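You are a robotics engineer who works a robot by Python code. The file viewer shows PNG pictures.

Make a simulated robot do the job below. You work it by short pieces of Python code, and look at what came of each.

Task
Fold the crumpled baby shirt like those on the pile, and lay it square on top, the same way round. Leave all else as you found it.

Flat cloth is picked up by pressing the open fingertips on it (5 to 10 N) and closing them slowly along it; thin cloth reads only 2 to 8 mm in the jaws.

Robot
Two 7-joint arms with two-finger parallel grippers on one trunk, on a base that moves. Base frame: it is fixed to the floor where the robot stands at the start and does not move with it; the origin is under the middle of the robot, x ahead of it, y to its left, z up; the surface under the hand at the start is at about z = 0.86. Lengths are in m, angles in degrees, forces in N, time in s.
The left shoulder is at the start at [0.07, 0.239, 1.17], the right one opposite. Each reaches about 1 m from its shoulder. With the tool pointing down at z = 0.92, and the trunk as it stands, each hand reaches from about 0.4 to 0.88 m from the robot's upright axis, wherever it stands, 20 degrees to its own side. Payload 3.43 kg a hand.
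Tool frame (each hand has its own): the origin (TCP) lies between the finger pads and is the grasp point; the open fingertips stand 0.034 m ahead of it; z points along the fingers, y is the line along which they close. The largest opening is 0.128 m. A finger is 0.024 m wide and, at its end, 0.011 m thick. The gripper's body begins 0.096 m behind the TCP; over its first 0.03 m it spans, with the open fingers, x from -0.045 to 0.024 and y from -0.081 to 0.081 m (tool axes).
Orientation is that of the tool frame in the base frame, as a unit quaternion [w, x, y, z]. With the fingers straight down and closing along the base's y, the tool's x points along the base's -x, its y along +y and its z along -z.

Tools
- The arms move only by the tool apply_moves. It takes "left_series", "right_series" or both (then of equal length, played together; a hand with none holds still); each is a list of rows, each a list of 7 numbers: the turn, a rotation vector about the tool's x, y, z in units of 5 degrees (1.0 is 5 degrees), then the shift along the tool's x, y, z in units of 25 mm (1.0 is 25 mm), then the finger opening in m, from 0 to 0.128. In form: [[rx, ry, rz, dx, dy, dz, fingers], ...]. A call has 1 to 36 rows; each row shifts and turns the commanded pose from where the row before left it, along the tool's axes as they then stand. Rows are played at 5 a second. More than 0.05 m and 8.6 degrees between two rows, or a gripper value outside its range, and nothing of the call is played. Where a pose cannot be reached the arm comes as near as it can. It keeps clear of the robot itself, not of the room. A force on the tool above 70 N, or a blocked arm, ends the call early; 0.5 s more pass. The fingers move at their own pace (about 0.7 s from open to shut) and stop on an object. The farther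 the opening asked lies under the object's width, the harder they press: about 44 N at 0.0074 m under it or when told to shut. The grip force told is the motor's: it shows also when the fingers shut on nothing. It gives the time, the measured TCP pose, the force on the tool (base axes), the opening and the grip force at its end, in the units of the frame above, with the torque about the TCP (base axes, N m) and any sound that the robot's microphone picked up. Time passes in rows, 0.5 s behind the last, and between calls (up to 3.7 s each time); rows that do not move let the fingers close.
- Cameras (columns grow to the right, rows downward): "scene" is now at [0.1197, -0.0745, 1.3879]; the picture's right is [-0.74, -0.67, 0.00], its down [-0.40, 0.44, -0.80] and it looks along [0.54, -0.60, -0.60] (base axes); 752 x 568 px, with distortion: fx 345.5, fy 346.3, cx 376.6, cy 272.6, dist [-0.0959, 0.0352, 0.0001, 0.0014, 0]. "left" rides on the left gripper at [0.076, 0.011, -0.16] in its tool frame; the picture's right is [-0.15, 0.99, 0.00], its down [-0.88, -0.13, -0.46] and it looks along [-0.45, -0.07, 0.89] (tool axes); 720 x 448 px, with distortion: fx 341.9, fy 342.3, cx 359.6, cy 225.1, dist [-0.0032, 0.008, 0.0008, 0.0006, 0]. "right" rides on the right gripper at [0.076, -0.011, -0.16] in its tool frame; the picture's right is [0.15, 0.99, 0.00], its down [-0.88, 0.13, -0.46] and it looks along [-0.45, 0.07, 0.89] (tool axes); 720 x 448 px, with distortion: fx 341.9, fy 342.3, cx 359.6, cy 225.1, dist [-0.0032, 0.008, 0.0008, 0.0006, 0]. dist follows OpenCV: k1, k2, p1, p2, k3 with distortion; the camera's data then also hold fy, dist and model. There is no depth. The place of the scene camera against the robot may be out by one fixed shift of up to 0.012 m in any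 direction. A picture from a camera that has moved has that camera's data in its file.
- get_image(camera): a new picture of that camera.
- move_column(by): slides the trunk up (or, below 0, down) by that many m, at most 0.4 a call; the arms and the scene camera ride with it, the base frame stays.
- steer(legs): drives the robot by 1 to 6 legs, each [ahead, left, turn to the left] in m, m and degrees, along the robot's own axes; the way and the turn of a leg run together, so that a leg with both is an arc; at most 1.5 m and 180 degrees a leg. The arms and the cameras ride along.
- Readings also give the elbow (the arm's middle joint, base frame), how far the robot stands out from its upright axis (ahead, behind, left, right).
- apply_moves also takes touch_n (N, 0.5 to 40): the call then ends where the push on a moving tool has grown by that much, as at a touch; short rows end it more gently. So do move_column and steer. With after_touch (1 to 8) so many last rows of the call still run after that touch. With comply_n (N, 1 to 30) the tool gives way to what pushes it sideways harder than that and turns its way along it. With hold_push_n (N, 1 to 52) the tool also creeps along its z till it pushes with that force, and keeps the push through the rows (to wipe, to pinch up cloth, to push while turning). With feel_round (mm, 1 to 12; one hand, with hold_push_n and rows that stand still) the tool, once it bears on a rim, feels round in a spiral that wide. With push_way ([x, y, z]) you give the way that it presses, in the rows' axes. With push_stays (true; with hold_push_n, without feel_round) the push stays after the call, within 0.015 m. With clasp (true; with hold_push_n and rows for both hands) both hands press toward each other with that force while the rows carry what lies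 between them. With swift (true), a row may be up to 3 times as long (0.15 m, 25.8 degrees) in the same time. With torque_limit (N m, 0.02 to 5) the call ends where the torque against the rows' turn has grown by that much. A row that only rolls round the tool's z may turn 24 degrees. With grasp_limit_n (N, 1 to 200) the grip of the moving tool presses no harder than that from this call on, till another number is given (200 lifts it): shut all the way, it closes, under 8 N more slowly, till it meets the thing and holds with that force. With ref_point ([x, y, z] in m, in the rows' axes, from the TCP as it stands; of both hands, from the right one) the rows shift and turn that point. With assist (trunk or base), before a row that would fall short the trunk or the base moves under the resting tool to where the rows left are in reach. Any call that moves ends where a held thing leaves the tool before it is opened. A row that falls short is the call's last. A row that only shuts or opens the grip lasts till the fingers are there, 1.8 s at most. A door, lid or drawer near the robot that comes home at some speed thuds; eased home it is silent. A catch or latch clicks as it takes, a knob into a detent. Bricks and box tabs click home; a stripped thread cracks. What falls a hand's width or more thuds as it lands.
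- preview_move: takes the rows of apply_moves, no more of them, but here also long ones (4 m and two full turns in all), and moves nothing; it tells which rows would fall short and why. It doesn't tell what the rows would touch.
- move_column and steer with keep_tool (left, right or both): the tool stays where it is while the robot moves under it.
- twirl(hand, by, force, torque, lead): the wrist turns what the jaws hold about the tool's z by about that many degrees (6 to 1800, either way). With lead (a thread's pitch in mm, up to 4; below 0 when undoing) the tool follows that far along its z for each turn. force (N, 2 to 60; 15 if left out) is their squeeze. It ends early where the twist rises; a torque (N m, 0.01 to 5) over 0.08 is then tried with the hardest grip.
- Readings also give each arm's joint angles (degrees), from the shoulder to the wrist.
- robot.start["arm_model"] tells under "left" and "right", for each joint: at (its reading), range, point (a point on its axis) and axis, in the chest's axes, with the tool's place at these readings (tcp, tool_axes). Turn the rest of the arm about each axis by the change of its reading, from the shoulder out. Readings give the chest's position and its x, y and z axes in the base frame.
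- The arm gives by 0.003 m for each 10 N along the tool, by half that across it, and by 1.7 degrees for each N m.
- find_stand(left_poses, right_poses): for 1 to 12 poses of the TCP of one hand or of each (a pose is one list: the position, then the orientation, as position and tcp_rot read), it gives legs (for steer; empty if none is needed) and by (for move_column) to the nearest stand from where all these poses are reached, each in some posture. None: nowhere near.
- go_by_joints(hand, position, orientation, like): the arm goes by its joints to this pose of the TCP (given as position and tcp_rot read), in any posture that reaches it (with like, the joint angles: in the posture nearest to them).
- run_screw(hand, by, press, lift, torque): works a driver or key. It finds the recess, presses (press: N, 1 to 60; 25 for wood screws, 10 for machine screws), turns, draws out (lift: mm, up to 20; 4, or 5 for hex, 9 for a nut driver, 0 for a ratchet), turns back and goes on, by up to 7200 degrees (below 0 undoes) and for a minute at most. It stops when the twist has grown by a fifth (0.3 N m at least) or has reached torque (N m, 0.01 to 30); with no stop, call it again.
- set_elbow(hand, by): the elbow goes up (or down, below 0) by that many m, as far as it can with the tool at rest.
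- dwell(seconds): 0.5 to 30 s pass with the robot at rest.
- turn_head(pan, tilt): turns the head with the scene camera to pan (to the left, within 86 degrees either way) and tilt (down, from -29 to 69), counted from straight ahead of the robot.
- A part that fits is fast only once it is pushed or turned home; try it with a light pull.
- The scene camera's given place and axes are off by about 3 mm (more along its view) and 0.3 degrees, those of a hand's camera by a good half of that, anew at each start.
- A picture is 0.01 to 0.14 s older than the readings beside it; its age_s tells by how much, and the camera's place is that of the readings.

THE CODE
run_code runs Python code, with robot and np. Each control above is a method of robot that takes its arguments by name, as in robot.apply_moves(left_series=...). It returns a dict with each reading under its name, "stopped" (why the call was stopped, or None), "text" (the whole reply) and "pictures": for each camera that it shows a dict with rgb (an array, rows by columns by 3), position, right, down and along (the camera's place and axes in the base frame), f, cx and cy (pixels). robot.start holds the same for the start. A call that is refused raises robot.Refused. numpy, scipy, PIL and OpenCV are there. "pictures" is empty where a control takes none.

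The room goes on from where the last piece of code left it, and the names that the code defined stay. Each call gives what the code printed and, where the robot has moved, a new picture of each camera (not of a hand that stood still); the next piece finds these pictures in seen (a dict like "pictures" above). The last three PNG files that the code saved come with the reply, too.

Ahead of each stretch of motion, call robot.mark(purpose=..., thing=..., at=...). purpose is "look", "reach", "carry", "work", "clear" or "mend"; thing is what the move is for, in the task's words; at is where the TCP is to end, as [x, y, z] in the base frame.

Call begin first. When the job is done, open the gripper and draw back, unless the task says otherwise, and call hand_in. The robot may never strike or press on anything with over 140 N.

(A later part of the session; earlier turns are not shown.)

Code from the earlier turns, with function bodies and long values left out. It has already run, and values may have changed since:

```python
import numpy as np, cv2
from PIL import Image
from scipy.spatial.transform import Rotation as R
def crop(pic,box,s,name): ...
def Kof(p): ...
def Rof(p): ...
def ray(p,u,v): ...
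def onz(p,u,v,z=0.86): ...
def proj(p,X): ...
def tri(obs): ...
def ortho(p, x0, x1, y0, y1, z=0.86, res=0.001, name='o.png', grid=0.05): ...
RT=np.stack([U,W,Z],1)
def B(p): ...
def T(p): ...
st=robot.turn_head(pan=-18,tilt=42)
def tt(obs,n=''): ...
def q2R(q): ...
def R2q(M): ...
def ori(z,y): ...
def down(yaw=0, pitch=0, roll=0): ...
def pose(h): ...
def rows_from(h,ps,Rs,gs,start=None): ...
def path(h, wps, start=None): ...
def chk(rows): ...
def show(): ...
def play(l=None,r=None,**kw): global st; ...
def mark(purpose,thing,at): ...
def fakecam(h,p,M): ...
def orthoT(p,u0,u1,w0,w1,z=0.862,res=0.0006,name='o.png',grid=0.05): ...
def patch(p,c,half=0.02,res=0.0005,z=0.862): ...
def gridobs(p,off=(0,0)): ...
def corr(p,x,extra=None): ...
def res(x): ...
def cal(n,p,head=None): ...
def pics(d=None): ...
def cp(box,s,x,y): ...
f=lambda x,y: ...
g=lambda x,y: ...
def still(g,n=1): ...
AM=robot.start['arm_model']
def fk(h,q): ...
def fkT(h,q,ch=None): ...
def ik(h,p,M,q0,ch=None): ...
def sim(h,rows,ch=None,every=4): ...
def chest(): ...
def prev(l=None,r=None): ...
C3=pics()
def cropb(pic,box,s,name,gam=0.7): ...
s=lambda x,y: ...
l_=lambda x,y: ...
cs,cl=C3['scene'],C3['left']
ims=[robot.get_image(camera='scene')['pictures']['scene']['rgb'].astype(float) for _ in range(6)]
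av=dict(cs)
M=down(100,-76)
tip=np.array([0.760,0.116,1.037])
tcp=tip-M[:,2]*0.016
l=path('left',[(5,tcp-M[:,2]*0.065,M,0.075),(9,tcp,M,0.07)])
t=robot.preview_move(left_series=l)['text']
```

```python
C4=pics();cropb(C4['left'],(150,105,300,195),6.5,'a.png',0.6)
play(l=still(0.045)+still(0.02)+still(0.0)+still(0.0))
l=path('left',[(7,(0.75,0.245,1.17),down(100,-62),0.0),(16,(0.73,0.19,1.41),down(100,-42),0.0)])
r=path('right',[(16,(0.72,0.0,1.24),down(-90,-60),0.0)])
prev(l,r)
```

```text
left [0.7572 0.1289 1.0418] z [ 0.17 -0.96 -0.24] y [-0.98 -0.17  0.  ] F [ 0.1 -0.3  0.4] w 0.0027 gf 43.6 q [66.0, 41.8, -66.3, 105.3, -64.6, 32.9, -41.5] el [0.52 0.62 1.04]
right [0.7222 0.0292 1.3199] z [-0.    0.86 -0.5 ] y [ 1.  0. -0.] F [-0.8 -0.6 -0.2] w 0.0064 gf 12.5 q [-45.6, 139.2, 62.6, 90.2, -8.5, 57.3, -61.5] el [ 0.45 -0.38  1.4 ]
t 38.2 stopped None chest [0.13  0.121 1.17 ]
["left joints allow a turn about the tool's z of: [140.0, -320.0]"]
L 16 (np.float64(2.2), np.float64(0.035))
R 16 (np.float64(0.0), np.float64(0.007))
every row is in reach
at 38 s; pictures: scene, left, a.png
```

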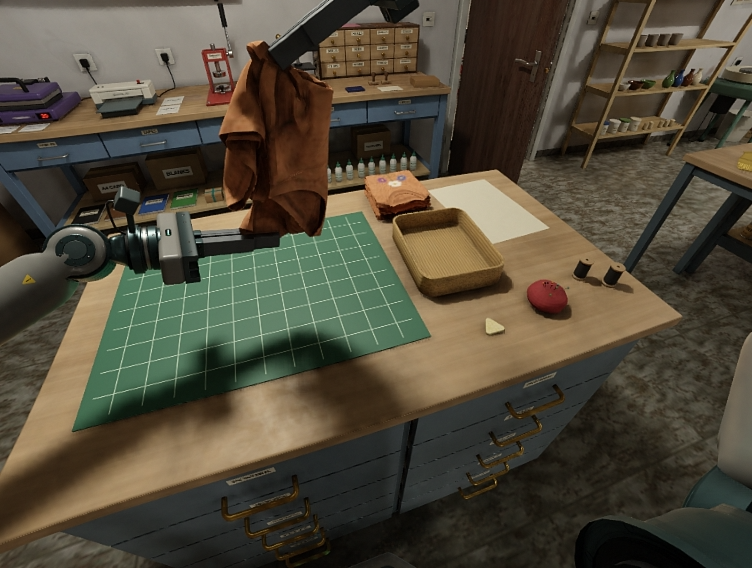

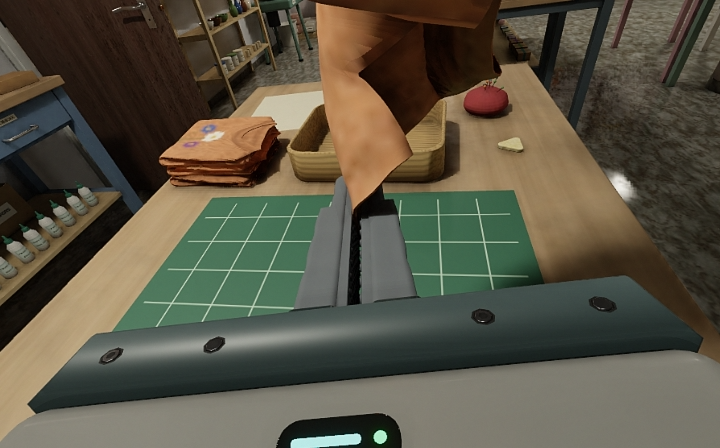

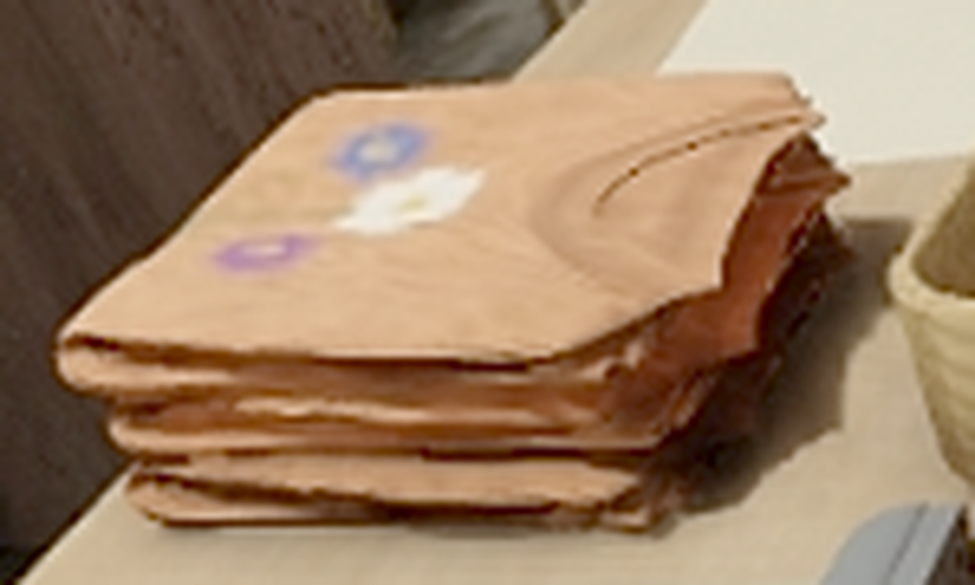

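```python
mark('carry','baby shirt',(0.73,0.19,1.41))
play(l,r)
if st['left_grip_width']>0.0012:
    mark('clear','baby shirt',(0.71,-0.10,1.25))
    play(r=path('right',[(2,(0.72,0.0,1.24),None,0.05),(7,(0.71,-0.10,1.25),down(-90,-60),0.07)]))
```

```text
left [0.7291 0.1879 1.409 ] z [ 0.12 -0.66 -0.75] y [-0.98 -0.17 -0.01] F [-0.1  0.  -1.7] w 0.0027 gf 43.3 q [118.4, 29.1, -67.9, 74.6, -56.5, 89.7, -17.3] el [0.54 0.54 1.37]
right [7.1840e-01 5.0000e-04 1.2391e+00] z [-0.    0.87 -0.5 ] y [ 1.  0. -0.] F [-0.8  1.6  0.4] w 0.0064 gf 12.5 q [-50.5, 133.4, 60.3, 97.3, -10.8, 52.4, -67.7] el [ 0.45 -0.41  1.36]
t 42.2 stopped None chest [0.13  0.121 1.17 ]
["left joints allow a turn about the tool's z of: [160.0, -230.0]", "right joints allow a turn about the tool's z of: [260.0, -120.0]"]
left [0.7286 0.1869 1.4105] z [ 0.12 -0.66 -0.74] y [-0.98 -0.17 -0.01] F [-0.3  0.1 -0.3] w 0.0027 gf 44.3 q [118.4, 29.1, -67.9, 74.6, -56.5, 89.8, -17.3] el [0.53 0.54 1.37]
right [ 0.7095 -0.0993  1.2511] z [-0.    0.87 -0.5 ] y [ 1. -0. -0.] F [-0.4  0.1  0. ] w 0.0697 gf 0.0 q [-47.5, 125.4, 57.8, 92.5, -12.2, 64.9, -70.1] el [ 0.4  -0.45  1.34]
t 45.2 stopped None chest [0.131 0.12  1.171]
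["right joints allow a turn about the tool's z of: [270.0, -110.0]"]
at 45 s; pictures: scene, right, left
```

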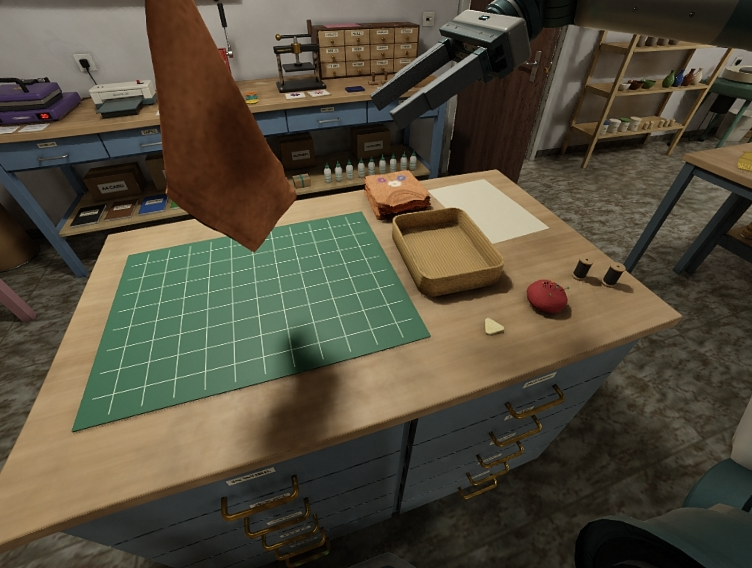

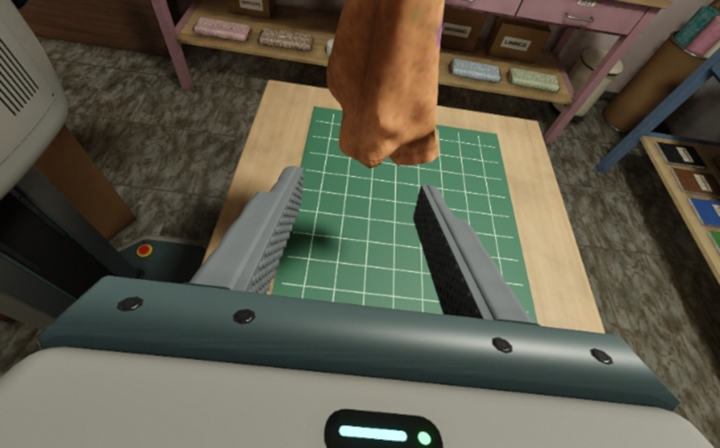

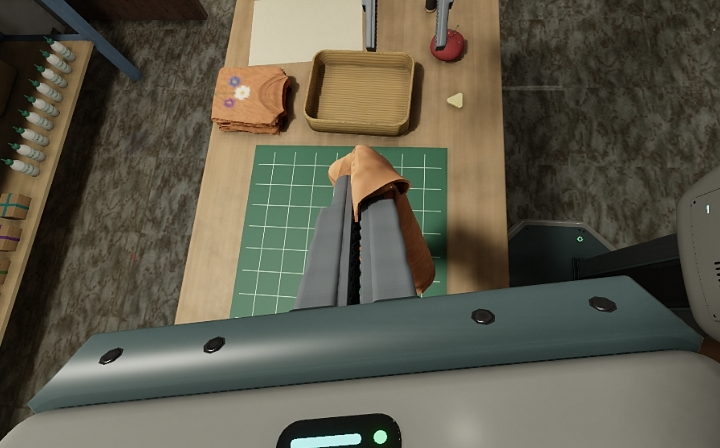

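```python
def fresh(names=('scene','left','right'),n=1):
    out={}
    for c in names:
        ps=[robot.get_image(camera=c)['pictures'][c] for _ in range(n)]
        p=dict(ps[-1]);p['rgb']=np.mean([q['rgb'].astype(float) for q in ps],0).astype(np.uint8);out[c]=cal(c,p)
    return out
C5=pics();fresh();fresh();C6=fresh(n=2)
cropb(C6['scene'],(120,0,320,270),4,'a.png',0.55);cropb(C6['right'],(300,0,480,190),5,'b.png',0.6);cropb(C6['left'],(300,120,460,310),5,'c.png',0.6)
```

```text
at 49 s; pictures: a.png, b.png, c.png
```

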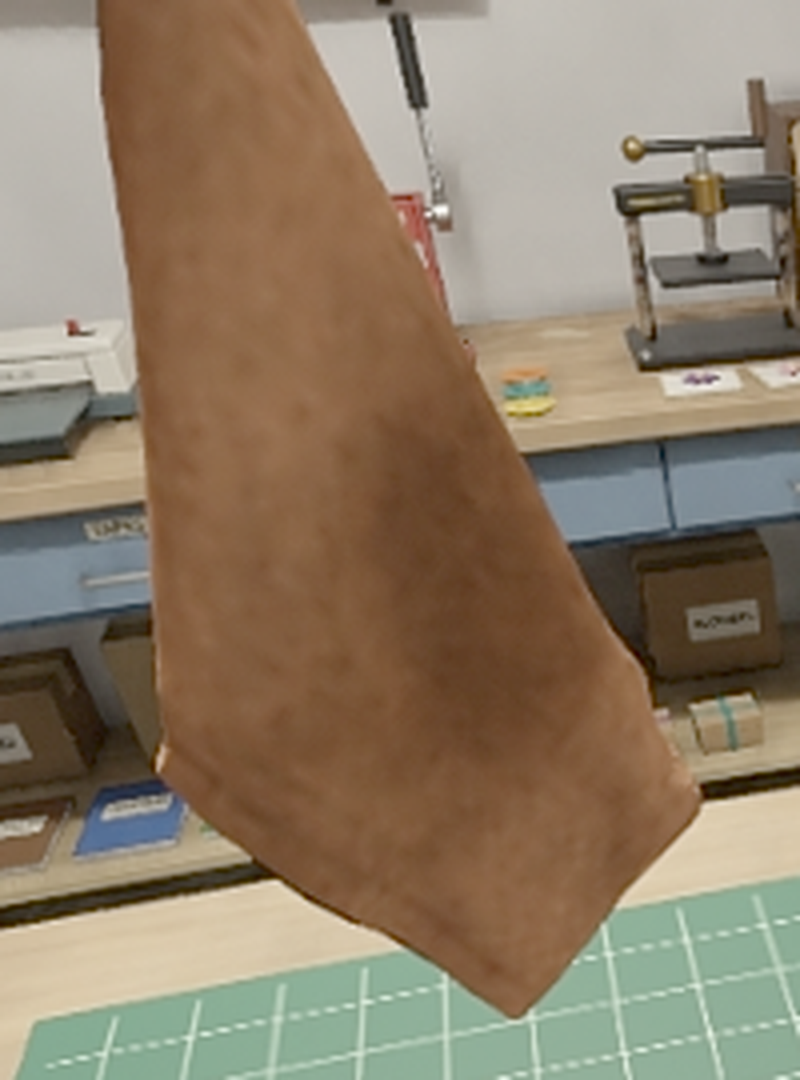

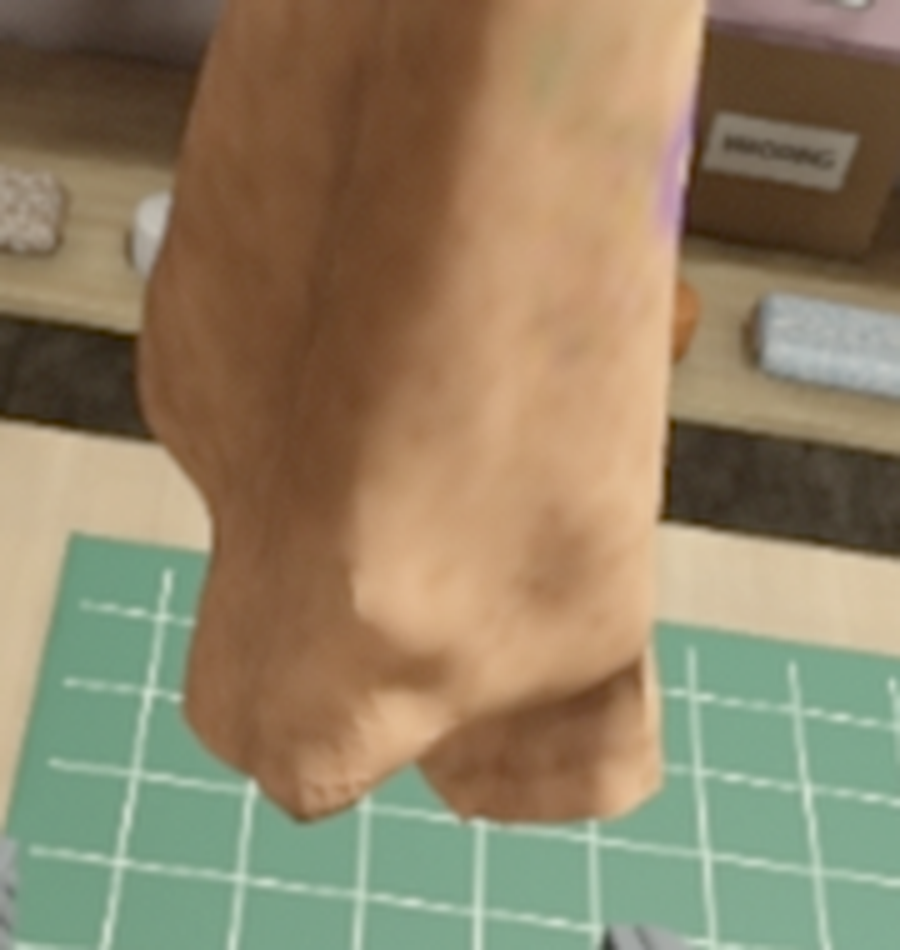

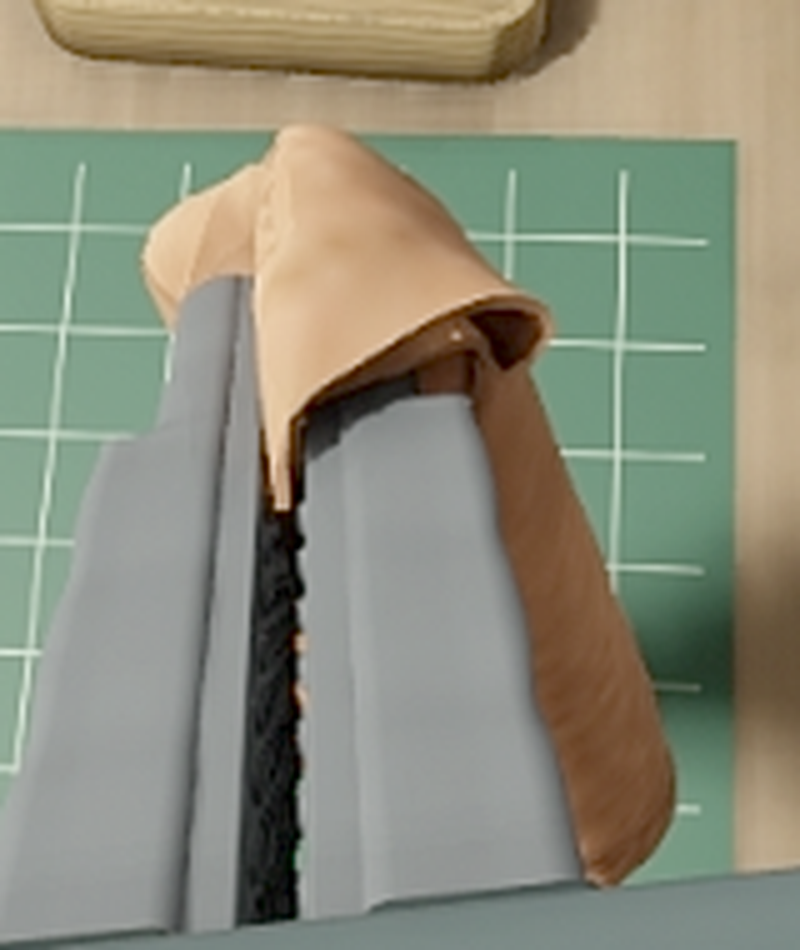

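```python
s=lambda x,y:cp((120,0),4,x,y); r_=lambda x,y:cp((300,0),5,x,y); l_=lambda x,y:cp((300,120),5,x,y)
cs,cl,cr=C6['scene'],C6['left'],C6['right']
tt([(cs,*s(520,1015)),(cr,*r_(185,712))],'lowest?')
tt([(cs,*s(520,1015)),(cr,*r_(300,822))],'lowest?')
tt([(cs,*s(700,800)),(cr,*r_(330,800))],'side?')
tt([(cs,*s(160,770)),(cl,*l_(600,885))],'hem left')
Mt=down(100,-30)@R.from_euler('z',-130,degrees=True).as_matrix()
l=path('left',[(18,(0.72,0.17,1.37),Mt,0.0)])
prev(l);sim('left',l)
```

```text
lowest? [0.6844 0.1369 1.0701] [0.0026 0.0026]
lowest? [0.7216 0.1387 1.0385] [0.0019 0.0019]
side? [0.7205 0.0598 1.1228] [0.0035 0.0035]
hem left [0.683  0.2136 1.1818] [0.0007 0.0007]
L 18 (np.float64(7.3), np.float64(0.003))
every row is in reach
4 [121.  30. -74.  77. -56.  87.  12.] 0.0 [0.53 0.54 1.38]
8 [125.  29. -80.  78. -54.  85.  40.] 0.0 [0.52 0.54 1.4 ]
12 [128.  28. -86.  78. -51.  84.  67.] 0.0 [0.51 0.53 1.41]
16 [131.  27. -92.  76. -46.  84.  94.] 0.0 [0.5  0.52 1.43]
18 [132.  26. -95.  75. -43.  84. 106.] 0.0 [0.5  0.52 1.43]
at 49 s; pictures: scene
```

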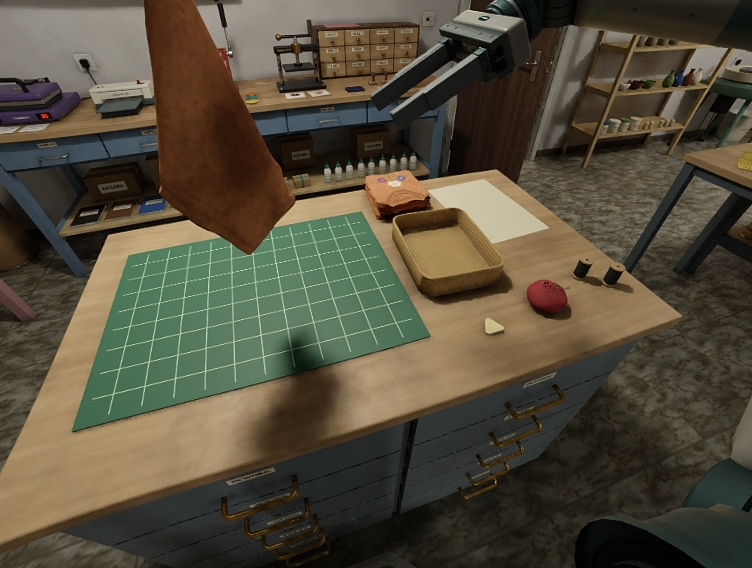

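```python
l=path('left',[(18,(0.72,0.17,1.36),Mt,0.0)])
mark('carry','baby shirt',(0.72,0.17,1.36))
play(l)
fresh();C7=fresh(n=2)
cropb(C7['scene'],(120,0,340,300),3.5,'a.png',0.55);cropb(C7['right'],(280,0,480,220),4.5,'b.png',0.6)
```

```text
left [0.7206 0.1714 1.3598] z [ 0.08 -0.49 -0.87] y [ 0.75 -0.54  0.38] F [-0.1  0.7 -0.9] w 0.0028 gf 44.0 q [131.9, 27.3, -96.0, 77.6, -43.3, 82.8, 106.3] el [0.49 0.53 1.43]
right [ 0.7092 -0.0994  1.2507] z [-0.    0.87 -0.5 ] y [ 1. -0. -0.] F [ 0.2  0.4 -0.1] w 0.0697 gf 0.1 q [-47.5, 125.4, 57.8, 92.5, -12.2, 64.9, -70.1] el [ 0.41 -0.45  1.34]
t 53.5 stopped None chest [0.13  0.12  1.169]
["left joints allow a turn about the tool's z of: [290.0, -90.0]"]
at 54 s; pictures: scene, left, a.png, b.png
```

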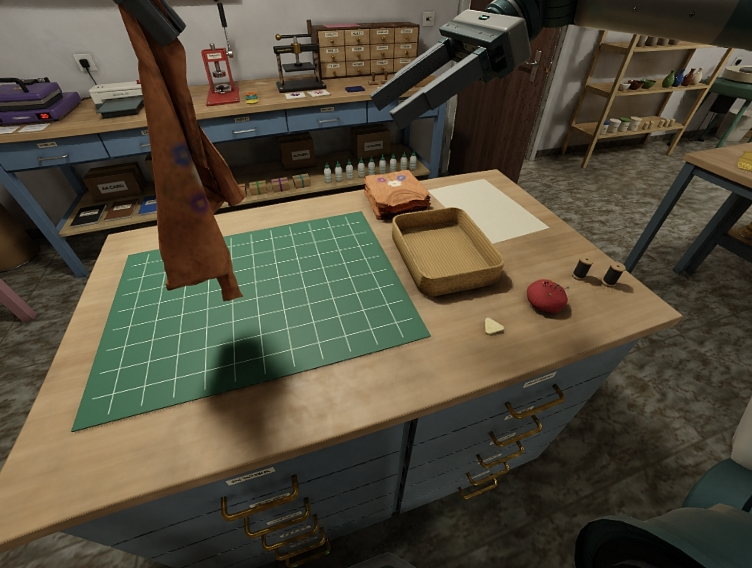

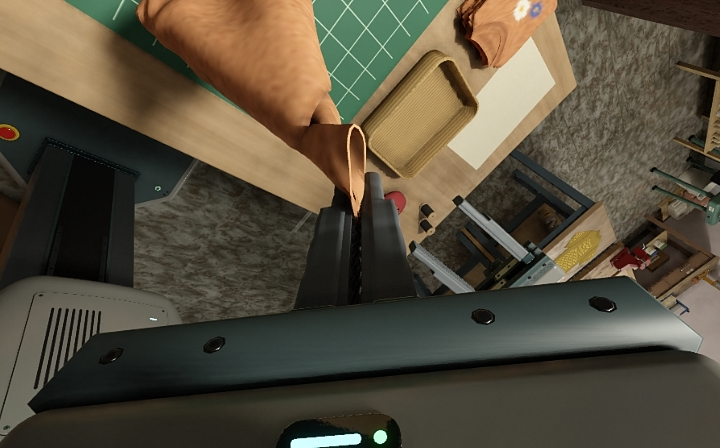

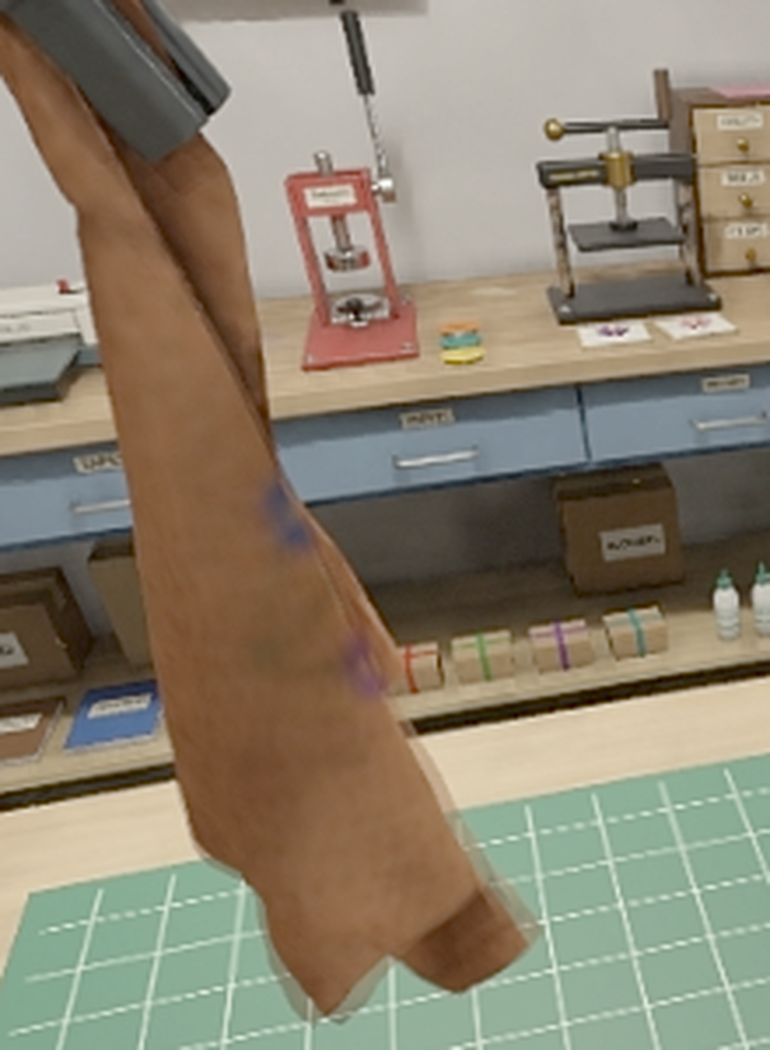

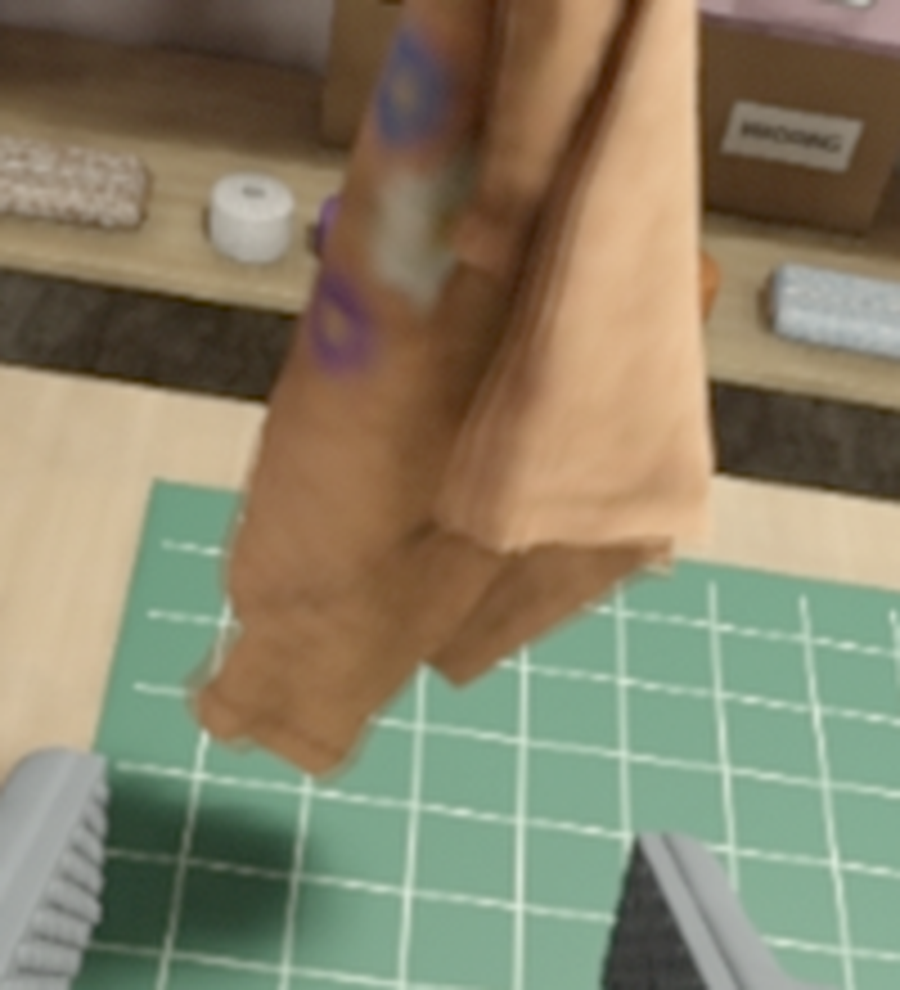

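```python
C7=fresh(n=1)
cropb(C7['scene'],(110,0,320,310),3.5,'a.png',0.55);cropb(C7['right'],(280,0,480,220),4.5,'b.png',0.6)
Image.fromarray(C7['left']['rgb']).save('c.png')
```

```text
at 58 s; pictures: a.png, b.png, c.png
```

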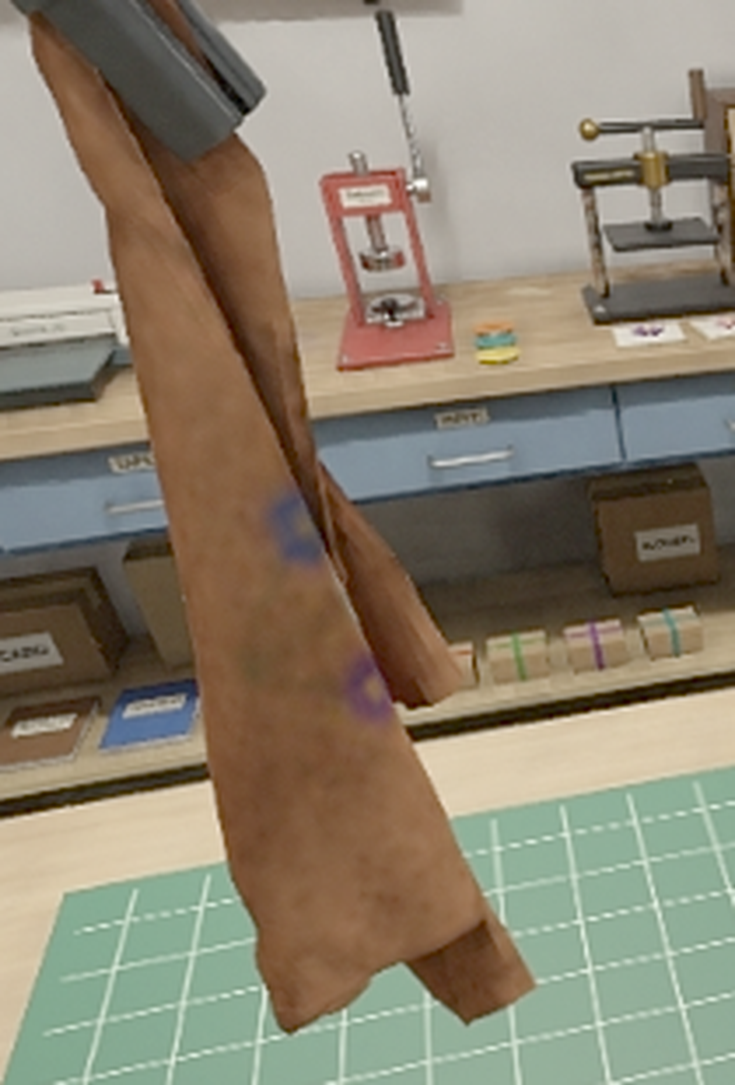

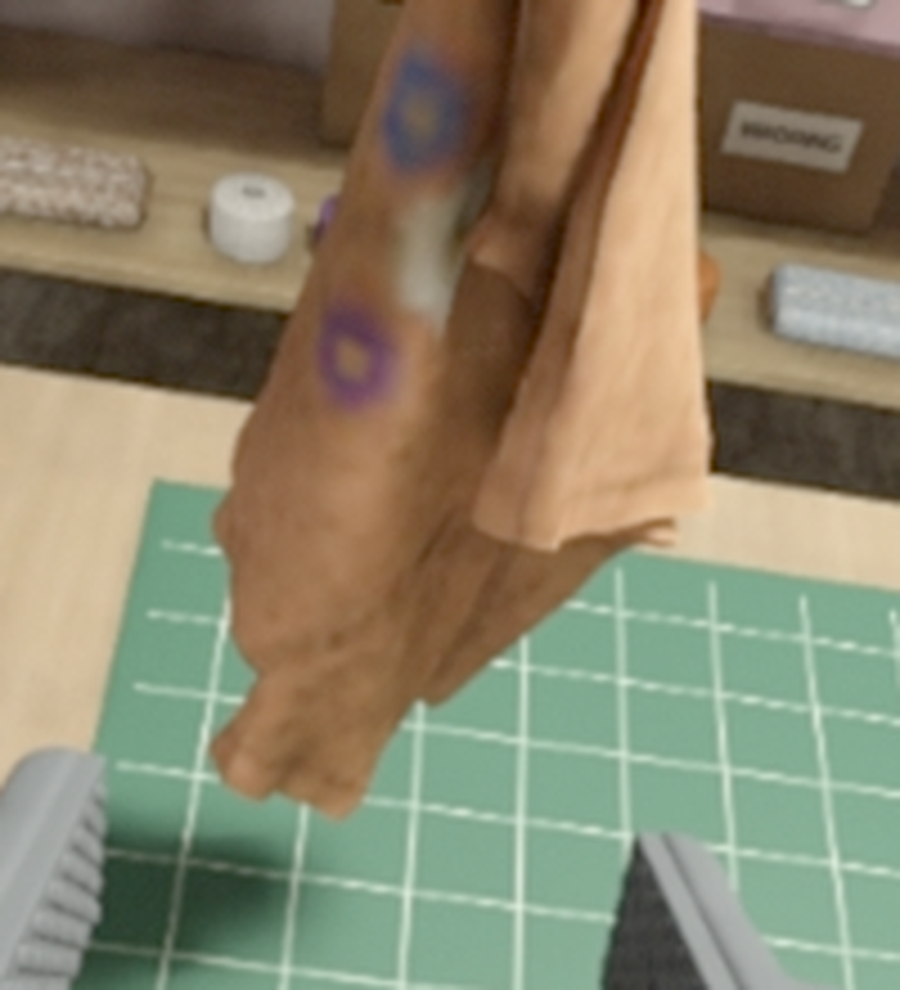

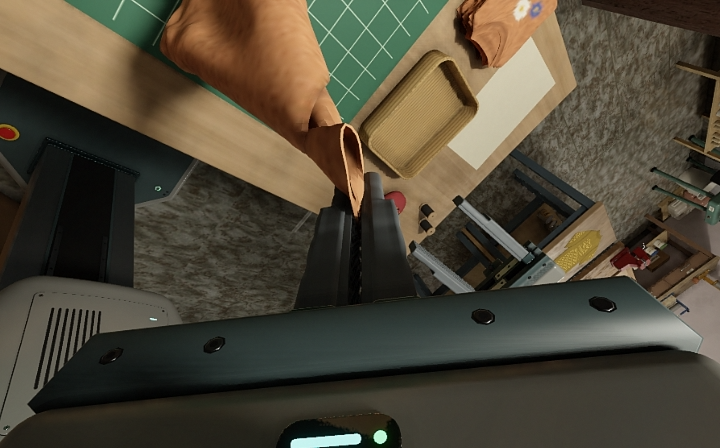

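```python
C8=fresh(('scene','right'),n=1)
cropb(C8['scene'],(180,110,270,220),9,'a.png',0.5);cropb(C8['right'],(350,0,460,140),7,'b.png',0.7)
Image.fromarray(np.hstack([C8['scene']['rgb'][:330,100:330],C7['scene']['rgb'][:330,100:330]])).resize((920,660)).save('c.png')
```

```text
at 60 s; pictures: a.png, b.png, c.png
```

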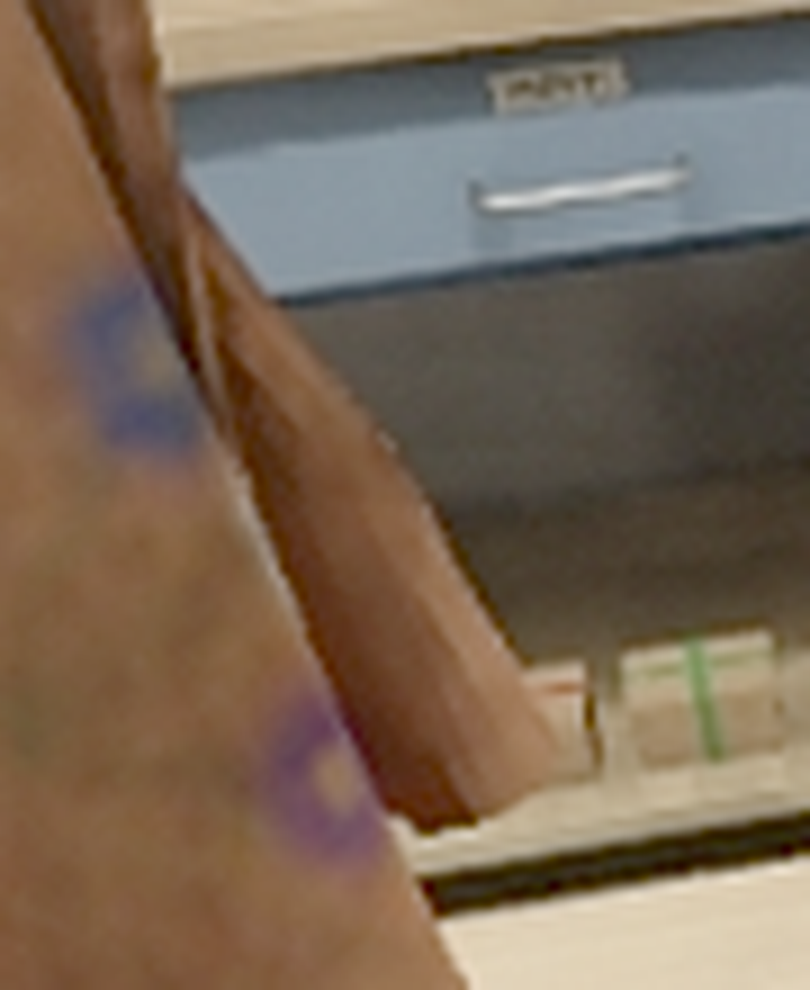

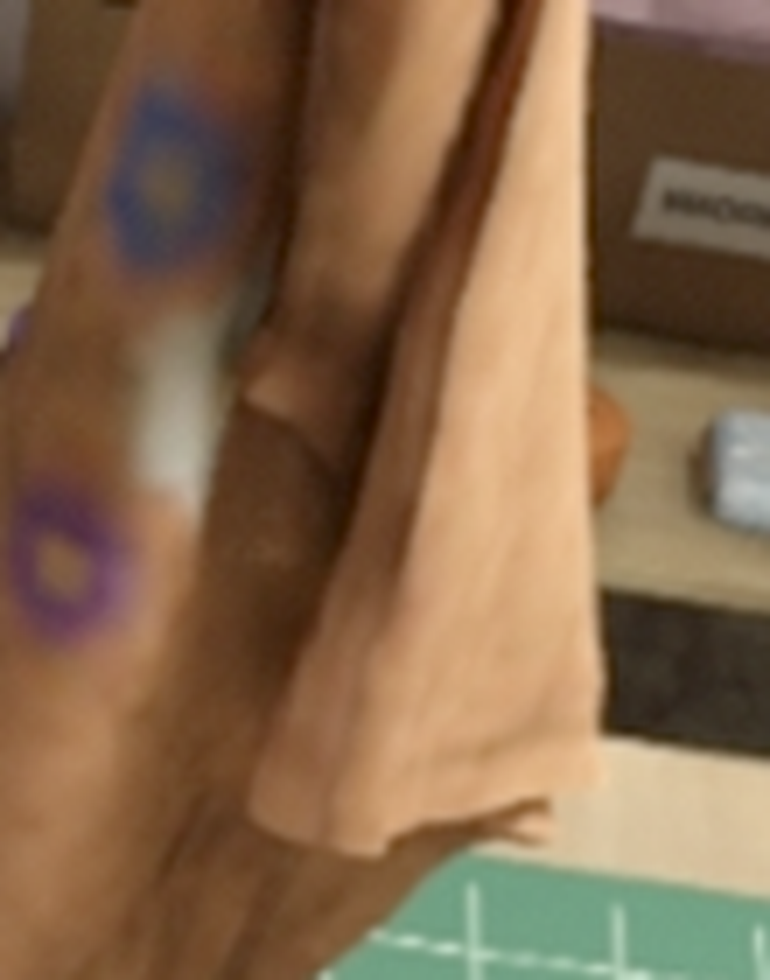

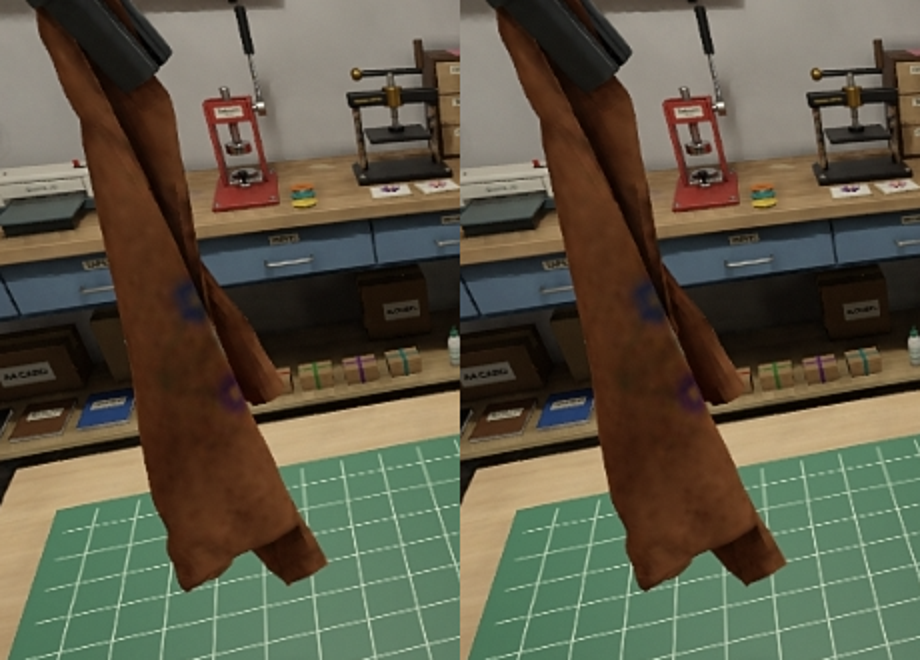

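```python
s=lambda x,y:cp((180,110),9,x,y); r_=lambda x,y:cp((350,0),7,x,y)
cs,cr=C8['scene'],C8['right']
for a,b in [((430,830),(250,815)),((480,822),(250,815)),((565,775),(365,855)),((480,822),(365,855)),((565,775),(600,785)),((565,775),(450,830))]:
    tt([(cs,*s(*a)),(cr,*r_(*b))],str((a,b)))
tt([(cs,*s(335,778)),(cr,*r_(62,570))],'purple')
tt([(cs,*s(160,355)),(cr,*r_(170,182))],'blue')
s2=lambda x,y:cp((110,0),3.5,x,y); r2=lambda x,y:cp((280,0),4.5,x,y)
tt([(C7['scene'],*s2(467,1022)),(C7['right'],*r2(345,818))],'cuff')
tt([(C7['scene'],*s2(467,1022)),(C7['right'],*r2(250,795))],'cuff')
tt([(C7['scene'],*s2(535,985)),(C7['right'],*r2(250,795))],'cuff')
tt([(C7['scene'],*s2(535,985)),(C7['right'],*r2(345,818))],'cuff')
tt([(C7['scene'],*s2(290,1030)),(C7['right'],*r2(430,705))],'hem2')
tt([(C7['scene'],*s2(290,1030)),(C7['right'],*r2(215,525))],'hem2')
```

```text
((430, 830), (250, 815)) [0.7437 0.1503 1.1188] [0.0027 0.0027]
((480, 822), (250, 815)) [0.7423 0.1434 1.1215] [0.0005 0.0005]
((565, 775), (365, 855)) [0.7611 0.1324 1.1209] [0.0033 0.0033]
((480, 822), (365, 855)) [0.7643 0.1471 1.1115] [0.0013 0.0013]
((565, 775), (600, 785)) [0.7957 0.1421 1.1177] [0.0181 0.0181]
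((565, 775), (450, 830)) [0.7737 0.1361 1.1195] [0.0086 0.0086]
purple [0.7037 0.1567 1.1536] [0.0004 0.0004]
blue [0.7119 0.1629 1.2147] [0.0006 0.0006]
cuff [0.7225 0.1686 0.9632] [0.0006 0.0006]
cuff [0.6897 0.159  0.9875] [0.0061 0.0061]
cuff [0.6874 0.1304 1.0098] [0.0016 0.0016]
cuff [0.7175 0.1371 0.9892] [0.0072 0.0072]
hem2 [0.7555 0.2542 0.9478] [0.0061 0.0061]
hem2 [0.6628 0.2256 1.0362] [0.0026 0.0026]
at 60 s; pictures: none, as the robot has not moved
```

```python
pg=np.array([0.735,0.03,1.115]);Mg=down(-100,-90)
print(Mg.round(2))
q0=np.array(st['right_joint angles'])
rng=np.random.default_rng(0);rg=np.array(AM['right']['range']);sols=[]
for k in range(60):
    g=rng.uniform(rg[:,0],rg[:,1]);g[0]=rng.uniform(40,130);g[1]=rng.uniform(0,85)
    q,e=ik('right',pg,Mg,g)
    if e<1 and q[1]<90:
        pts=[fkT('right',q0+(q-q0)*t) for t in np.linspace(0,1,21)]
        dev=max(np.linalg.norm(p[0]-(pts[0][0]+(pg-pts[0][0])*t)) for p,t in zip(pts,np.linspace(0,1,21)))
        sols.append((dev,q,pts[-1][2][3],min(p[0][2] for p in pts),max(p[0][1] for p in pts)))
for d,q,el,zm,wm in sorted(sols,key=lambda a:a[0])[:20]: print(round(d,2),q.round(0),el.round(2),round(zm,2),round(wm,2))
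```

```text
[[-0.    0.98  0.17]
 [ 0.   -0.17  0.98]
 [ 1.    0.   -0.  ]]
0.29 [ 121.   41. -147.  108.   62.   48. -148.] [ 0.5  -0.38  1.32] 1.12 0.03
0.29 [ 101.   53. -114.  108.   31.   31. -124.] [ 0.47 -0.44  1.21] 1.11 0.03
0.29 [  95.   54. -105.  108.   21.   29. -115.] [ 0.47 -0.45  1.18] 1.11 0.03
0.29 [  92.   54. -102.  108.   17.   29. -112.] [ 0.47 -0.45  1.17] 1.12 0.03
0.29 [  91.   54. -101.  108.   16.   28. -110.] [ 0.47 -0.45  1.17] 1.12 0.03
0.29 [  91.   54. -101.  108.   16.   28. -110.] [ 0.47 -0.45  1.17] 1.12 0.03
0.29 [ 82.  55. -87. 108.  -1.  27. -95.] [ 0.46 -0.45  1.13] 1.11 0.03
0.29 [ 81.  55. -87. 108.  -2.  27. -95.] [ 0.46 -0.45  1.13] 1.11 0.03
0.3 [ 77.  55. -81. 108.  -9.  28. -89.] [ 0.46 -0.45  1.12] 1.11 0.03
0.3 [ 77.  54. -80. 108. -10.  28. -88.] [ 0.46 -0.45  1.11] 1.11 0.03
0.3 [ 70.  53. -71. 108. -22.  29. -77.] [ 0.46 -0.44  1.08] 1.1 0.03
0.3 [ 61.  51. -58. 108. -37.  33. -64.] [ 0.46 -0.43  1.04] 1.09 0.03
0.3 [ 59.  50. -54. 108. -40.  34. -61.] [ 0.46 -0.43  1.03] 1.09 0.03
0.3 [ 59.  50. -54. 108. -40.  34. -61.] [ 0.46 -0.43  1.03] 1.09 0.03
0.3 [ 57.  49. -52. 108. -43.  35. -59.] [ 0.46 -0.43  1.02] 1.09 0.03
0.31 [ 55.  48. -49. 108. -46.  37. -57.] [ 0.46 -0.42  1.01] 1.08 0.03
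0.31 [ 51.  45. -42. 108. -53.  41. -51.] [ 0.46 -0.41  0.99] 1.08 0.03
0.32 [ 46.  40. -31. 108. -62.  48. -45.] [ 0.46 -0.38  0.95] 1.07 0.03
0.33 [ 40.  30. -17. 108. -73.  60. -38.] [ 0.46 -0.32  0.9 ] 1.05 0.03
0.33 [ 39.  27. -15. 108. -75.  63. -38.] [ 0.46 -0.31  0.89] 1.05 0.03
at 60 s; pictures: none, as the robot has not moved
```

```python
pg=np.array([0.738,0.04,1.118])
mark('reach','hem corner of the baby shirt',pg)
try:
    st=robot.go_by_joints(hand='right',position=[float(x) for x in B(pg)],orientation=R2q(RT@Mg),like=[91,54,-101,108,16,28,-110]);show();print(st['text'][-300:])
except robot.Refused as e: print('refused',e)
```

```text
left [0.721  0.1713 1.3596] z [ 0.08 -0.49 -0.87] y [ 0.75 -0.54  0.38] F [-0.2 -0.2 -0.5] w 0.0028 gf 43.9 q [131.9, 27.1, -96.0, 77.3, -43.2, 83.1, 106.3] el [0.5  0.53 1.43]
right [0.738  0.0412 1.1188] z [ 0.17  0.98 -0.  ] y [ 0.98 -0.17  0.  ] F [-0.2  0.2 -0.2] w 0.0697 gf 0.1 q [91.2, 53.4, -99.2, 108.4, 14.4, 26.5, -108.5] el [ 0.47 -0.45  1.17]
t 67.1 stopped None chest [0.13  0.121 1.169]
2, 1.1675]
trunk travel left (down, up): [-0.65, 0.29]
robot x, y, heading: [0.1669, 0.0608, -25.1]
stands out: [0.664, 0.299, 0.483, 0.642]
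chest position: [0.1689, 0.0549, 1.1691]
chest axes: [[0.9057, -0.424, -0.0042], [0.424, 0.9057, 0.0006], [0.0035, -0.0023, 1.0]]
head pan, tilt: [-18.0, 41.9]
at 67 s; pictures: scene, right
```

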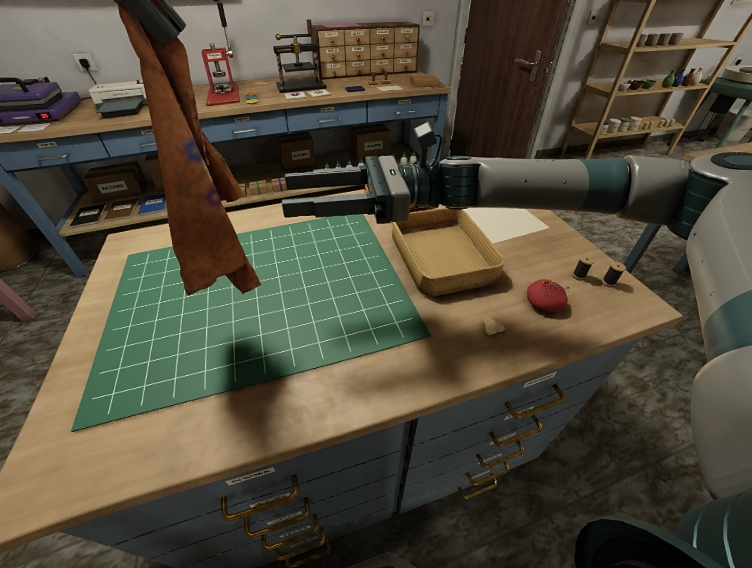

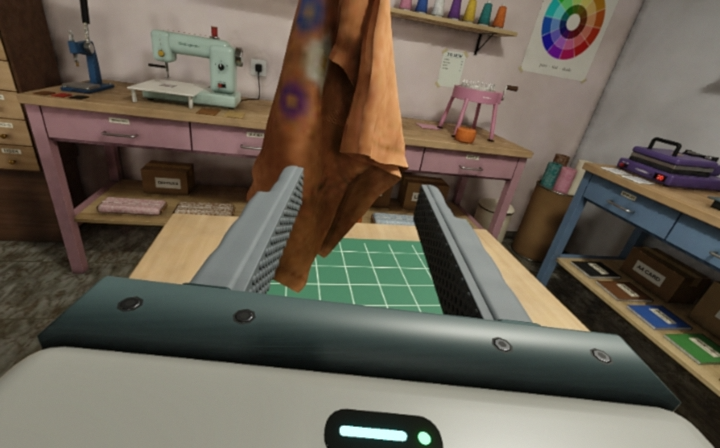

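```python
C9=fresh(('scene','right'),n=1)
cropb(C9['right'],(290,20,440,230),5,'a.png',0.6);cropb(C9['scene'],(180,110,270,220),9,'b.png',0.5)
```

```text
at 67 s; pictures: a.png, b.png
```

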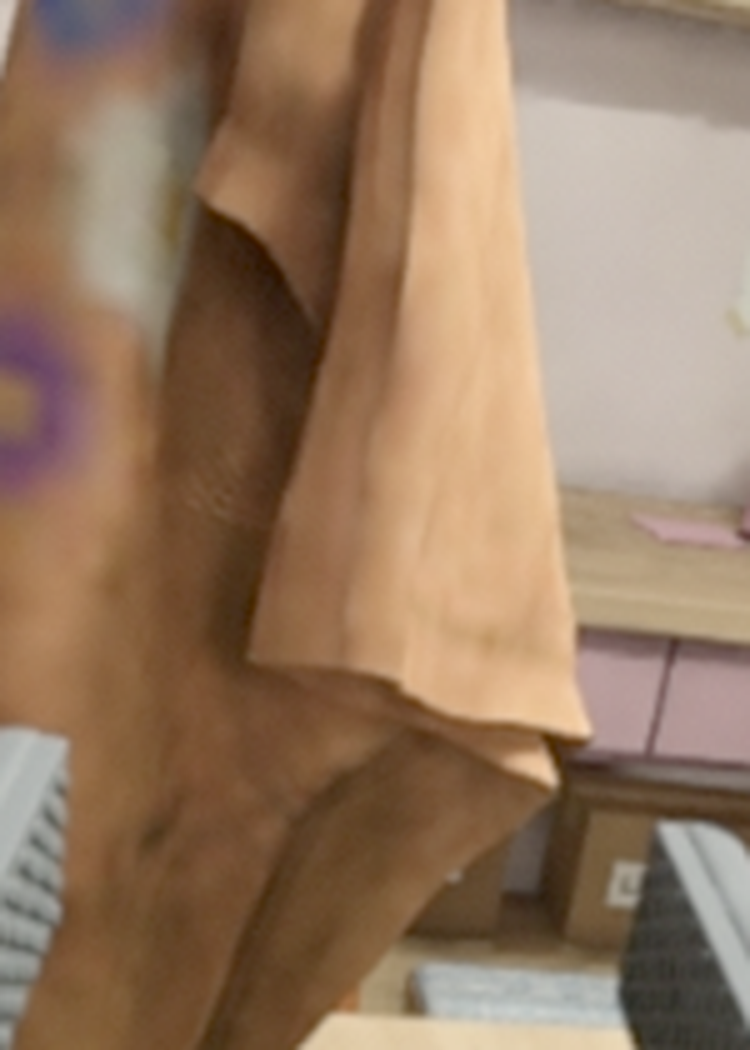

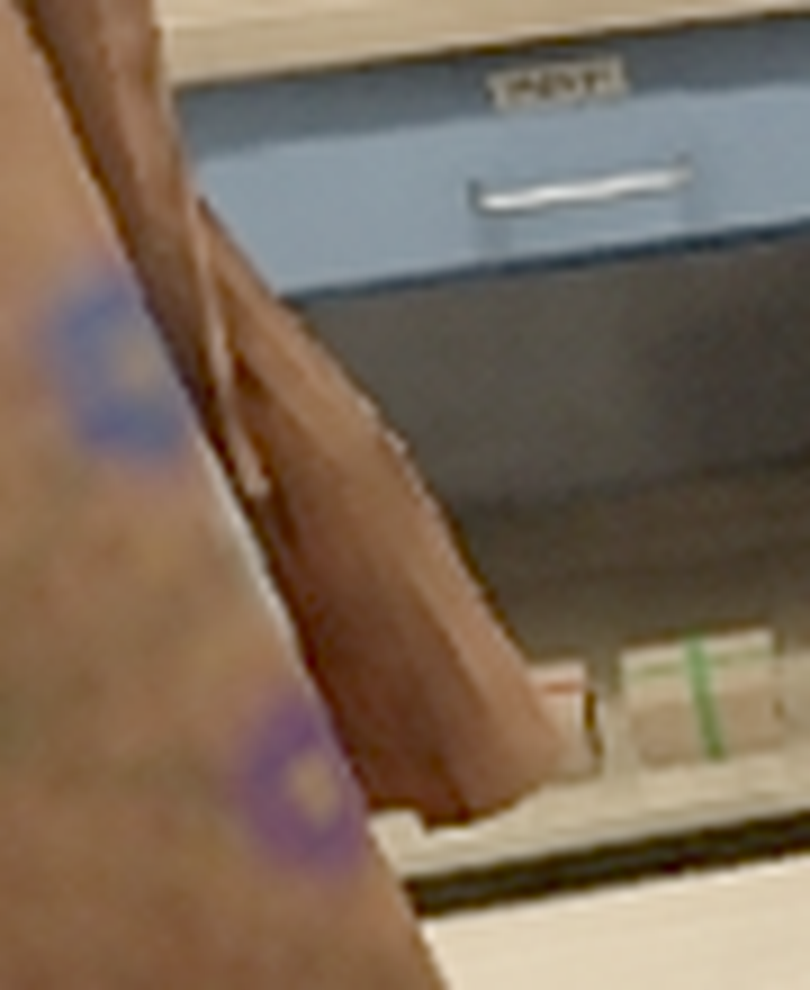

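```python
r9=lambda x,y:cp((290,20),5,x,y)
c9=C9['right'];s9=C9['scene']
K=tt([(c9,*r9(250,660)),(cr,*r_(250,815)),(s9,*s(480,822))],'K')
tt([(c9,*r9(250,660)),(cr,*r_(250,815))],'K2')
tt([(c9,*r9(400,685)),(cr,*r_(380,853)),(s9,*s(560,780))],'N')
tt([(c9,*r9(590,740)),(cr,*r_(600,790))],'F')
tt([(c9,*r9(555,785)),(cr,*r_(548,840))],'F back')
tt([(c9,*r9(590,740)),(s9,*s(430,830))],'F s')
tt([(c9,*r9(197,190)),(cr,*r_(243,398)),(s9,*s(258,490))],'neck')
```

```text
K [0.741  0.1434 1.1223] [0.0013 0.0015 0.0004]
K2 [0.7406 0.1402 1.1238] [0.0012 0.0012]
N [0.7624 0.1338 1.1215] [0.0024 0.0035 0.0052]
F [0.8148 0.1911 1.1007] [0.0006 0.0006]
F back [0.8062 0.1822 1.094 ] [0.0009 0.0009]
F s [0.8    0.1602 1.1015] [0.0092 0.0092]
neck [0.7274 0.1587 1.187 ] [0.001  0.0009 0.0002]
at 67 s; pictures: none, as the robot has not moved
```

```python
Mg=down(-122,-98);tcp=np.array([0.752,0.124,1.128])
r=path('right',[(5,tcp-Mg[:,2]*0.045,Mg,0.056),(9,tcp,Mg,0.056)])
t=robot.preview_move(right_series=r)['text'];print(t,chk(r))
if 'every row' in t:
    mark('reach','hem corner of the baby shirt',tcp)
    play(r=r)
    C10=fresh(('scene','right'))
    cropb(C10['right'],(260,60,480,280),4.5,'a.png',0.6);cropb(C10['scene'],(180,130,300,240),8,'b.png',0.5)
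```

```text
every row is in reach (np.float64(4.7), np.float64(0.013))
left [0.7205 0.1717 1.3599] z [ 0.08 -0.49 -0.87] y [ 0.75 -0.54  0.38] F [ 0.   0.  -0.2] w 0.0028 gf 44.0 q [131.9, 27.2, -96.0, 77.5, -43.2, 83.0, 106.4] el [0.49 0.53 1.43]
right [0.7511 0.1244 1.1282] z [0.53 0.84 0.14] y [ 0.85 -0.53 -0.  ] F [-0.8 -0.  -0.1] w 0.0563 gf 0.0 q [58.6, 40.1, -61.4, 121.8, 15.7, -17.4, -126.0] el [ 0.49 -0.37  1.  ]
t 69.5 stopped None chest [0.13  0.12  1.172]
["right joints allow a turn about the tool's z of: [290.0, -150.0]"]
at 70 s; pictures: scene, right, a.png, b.png
```

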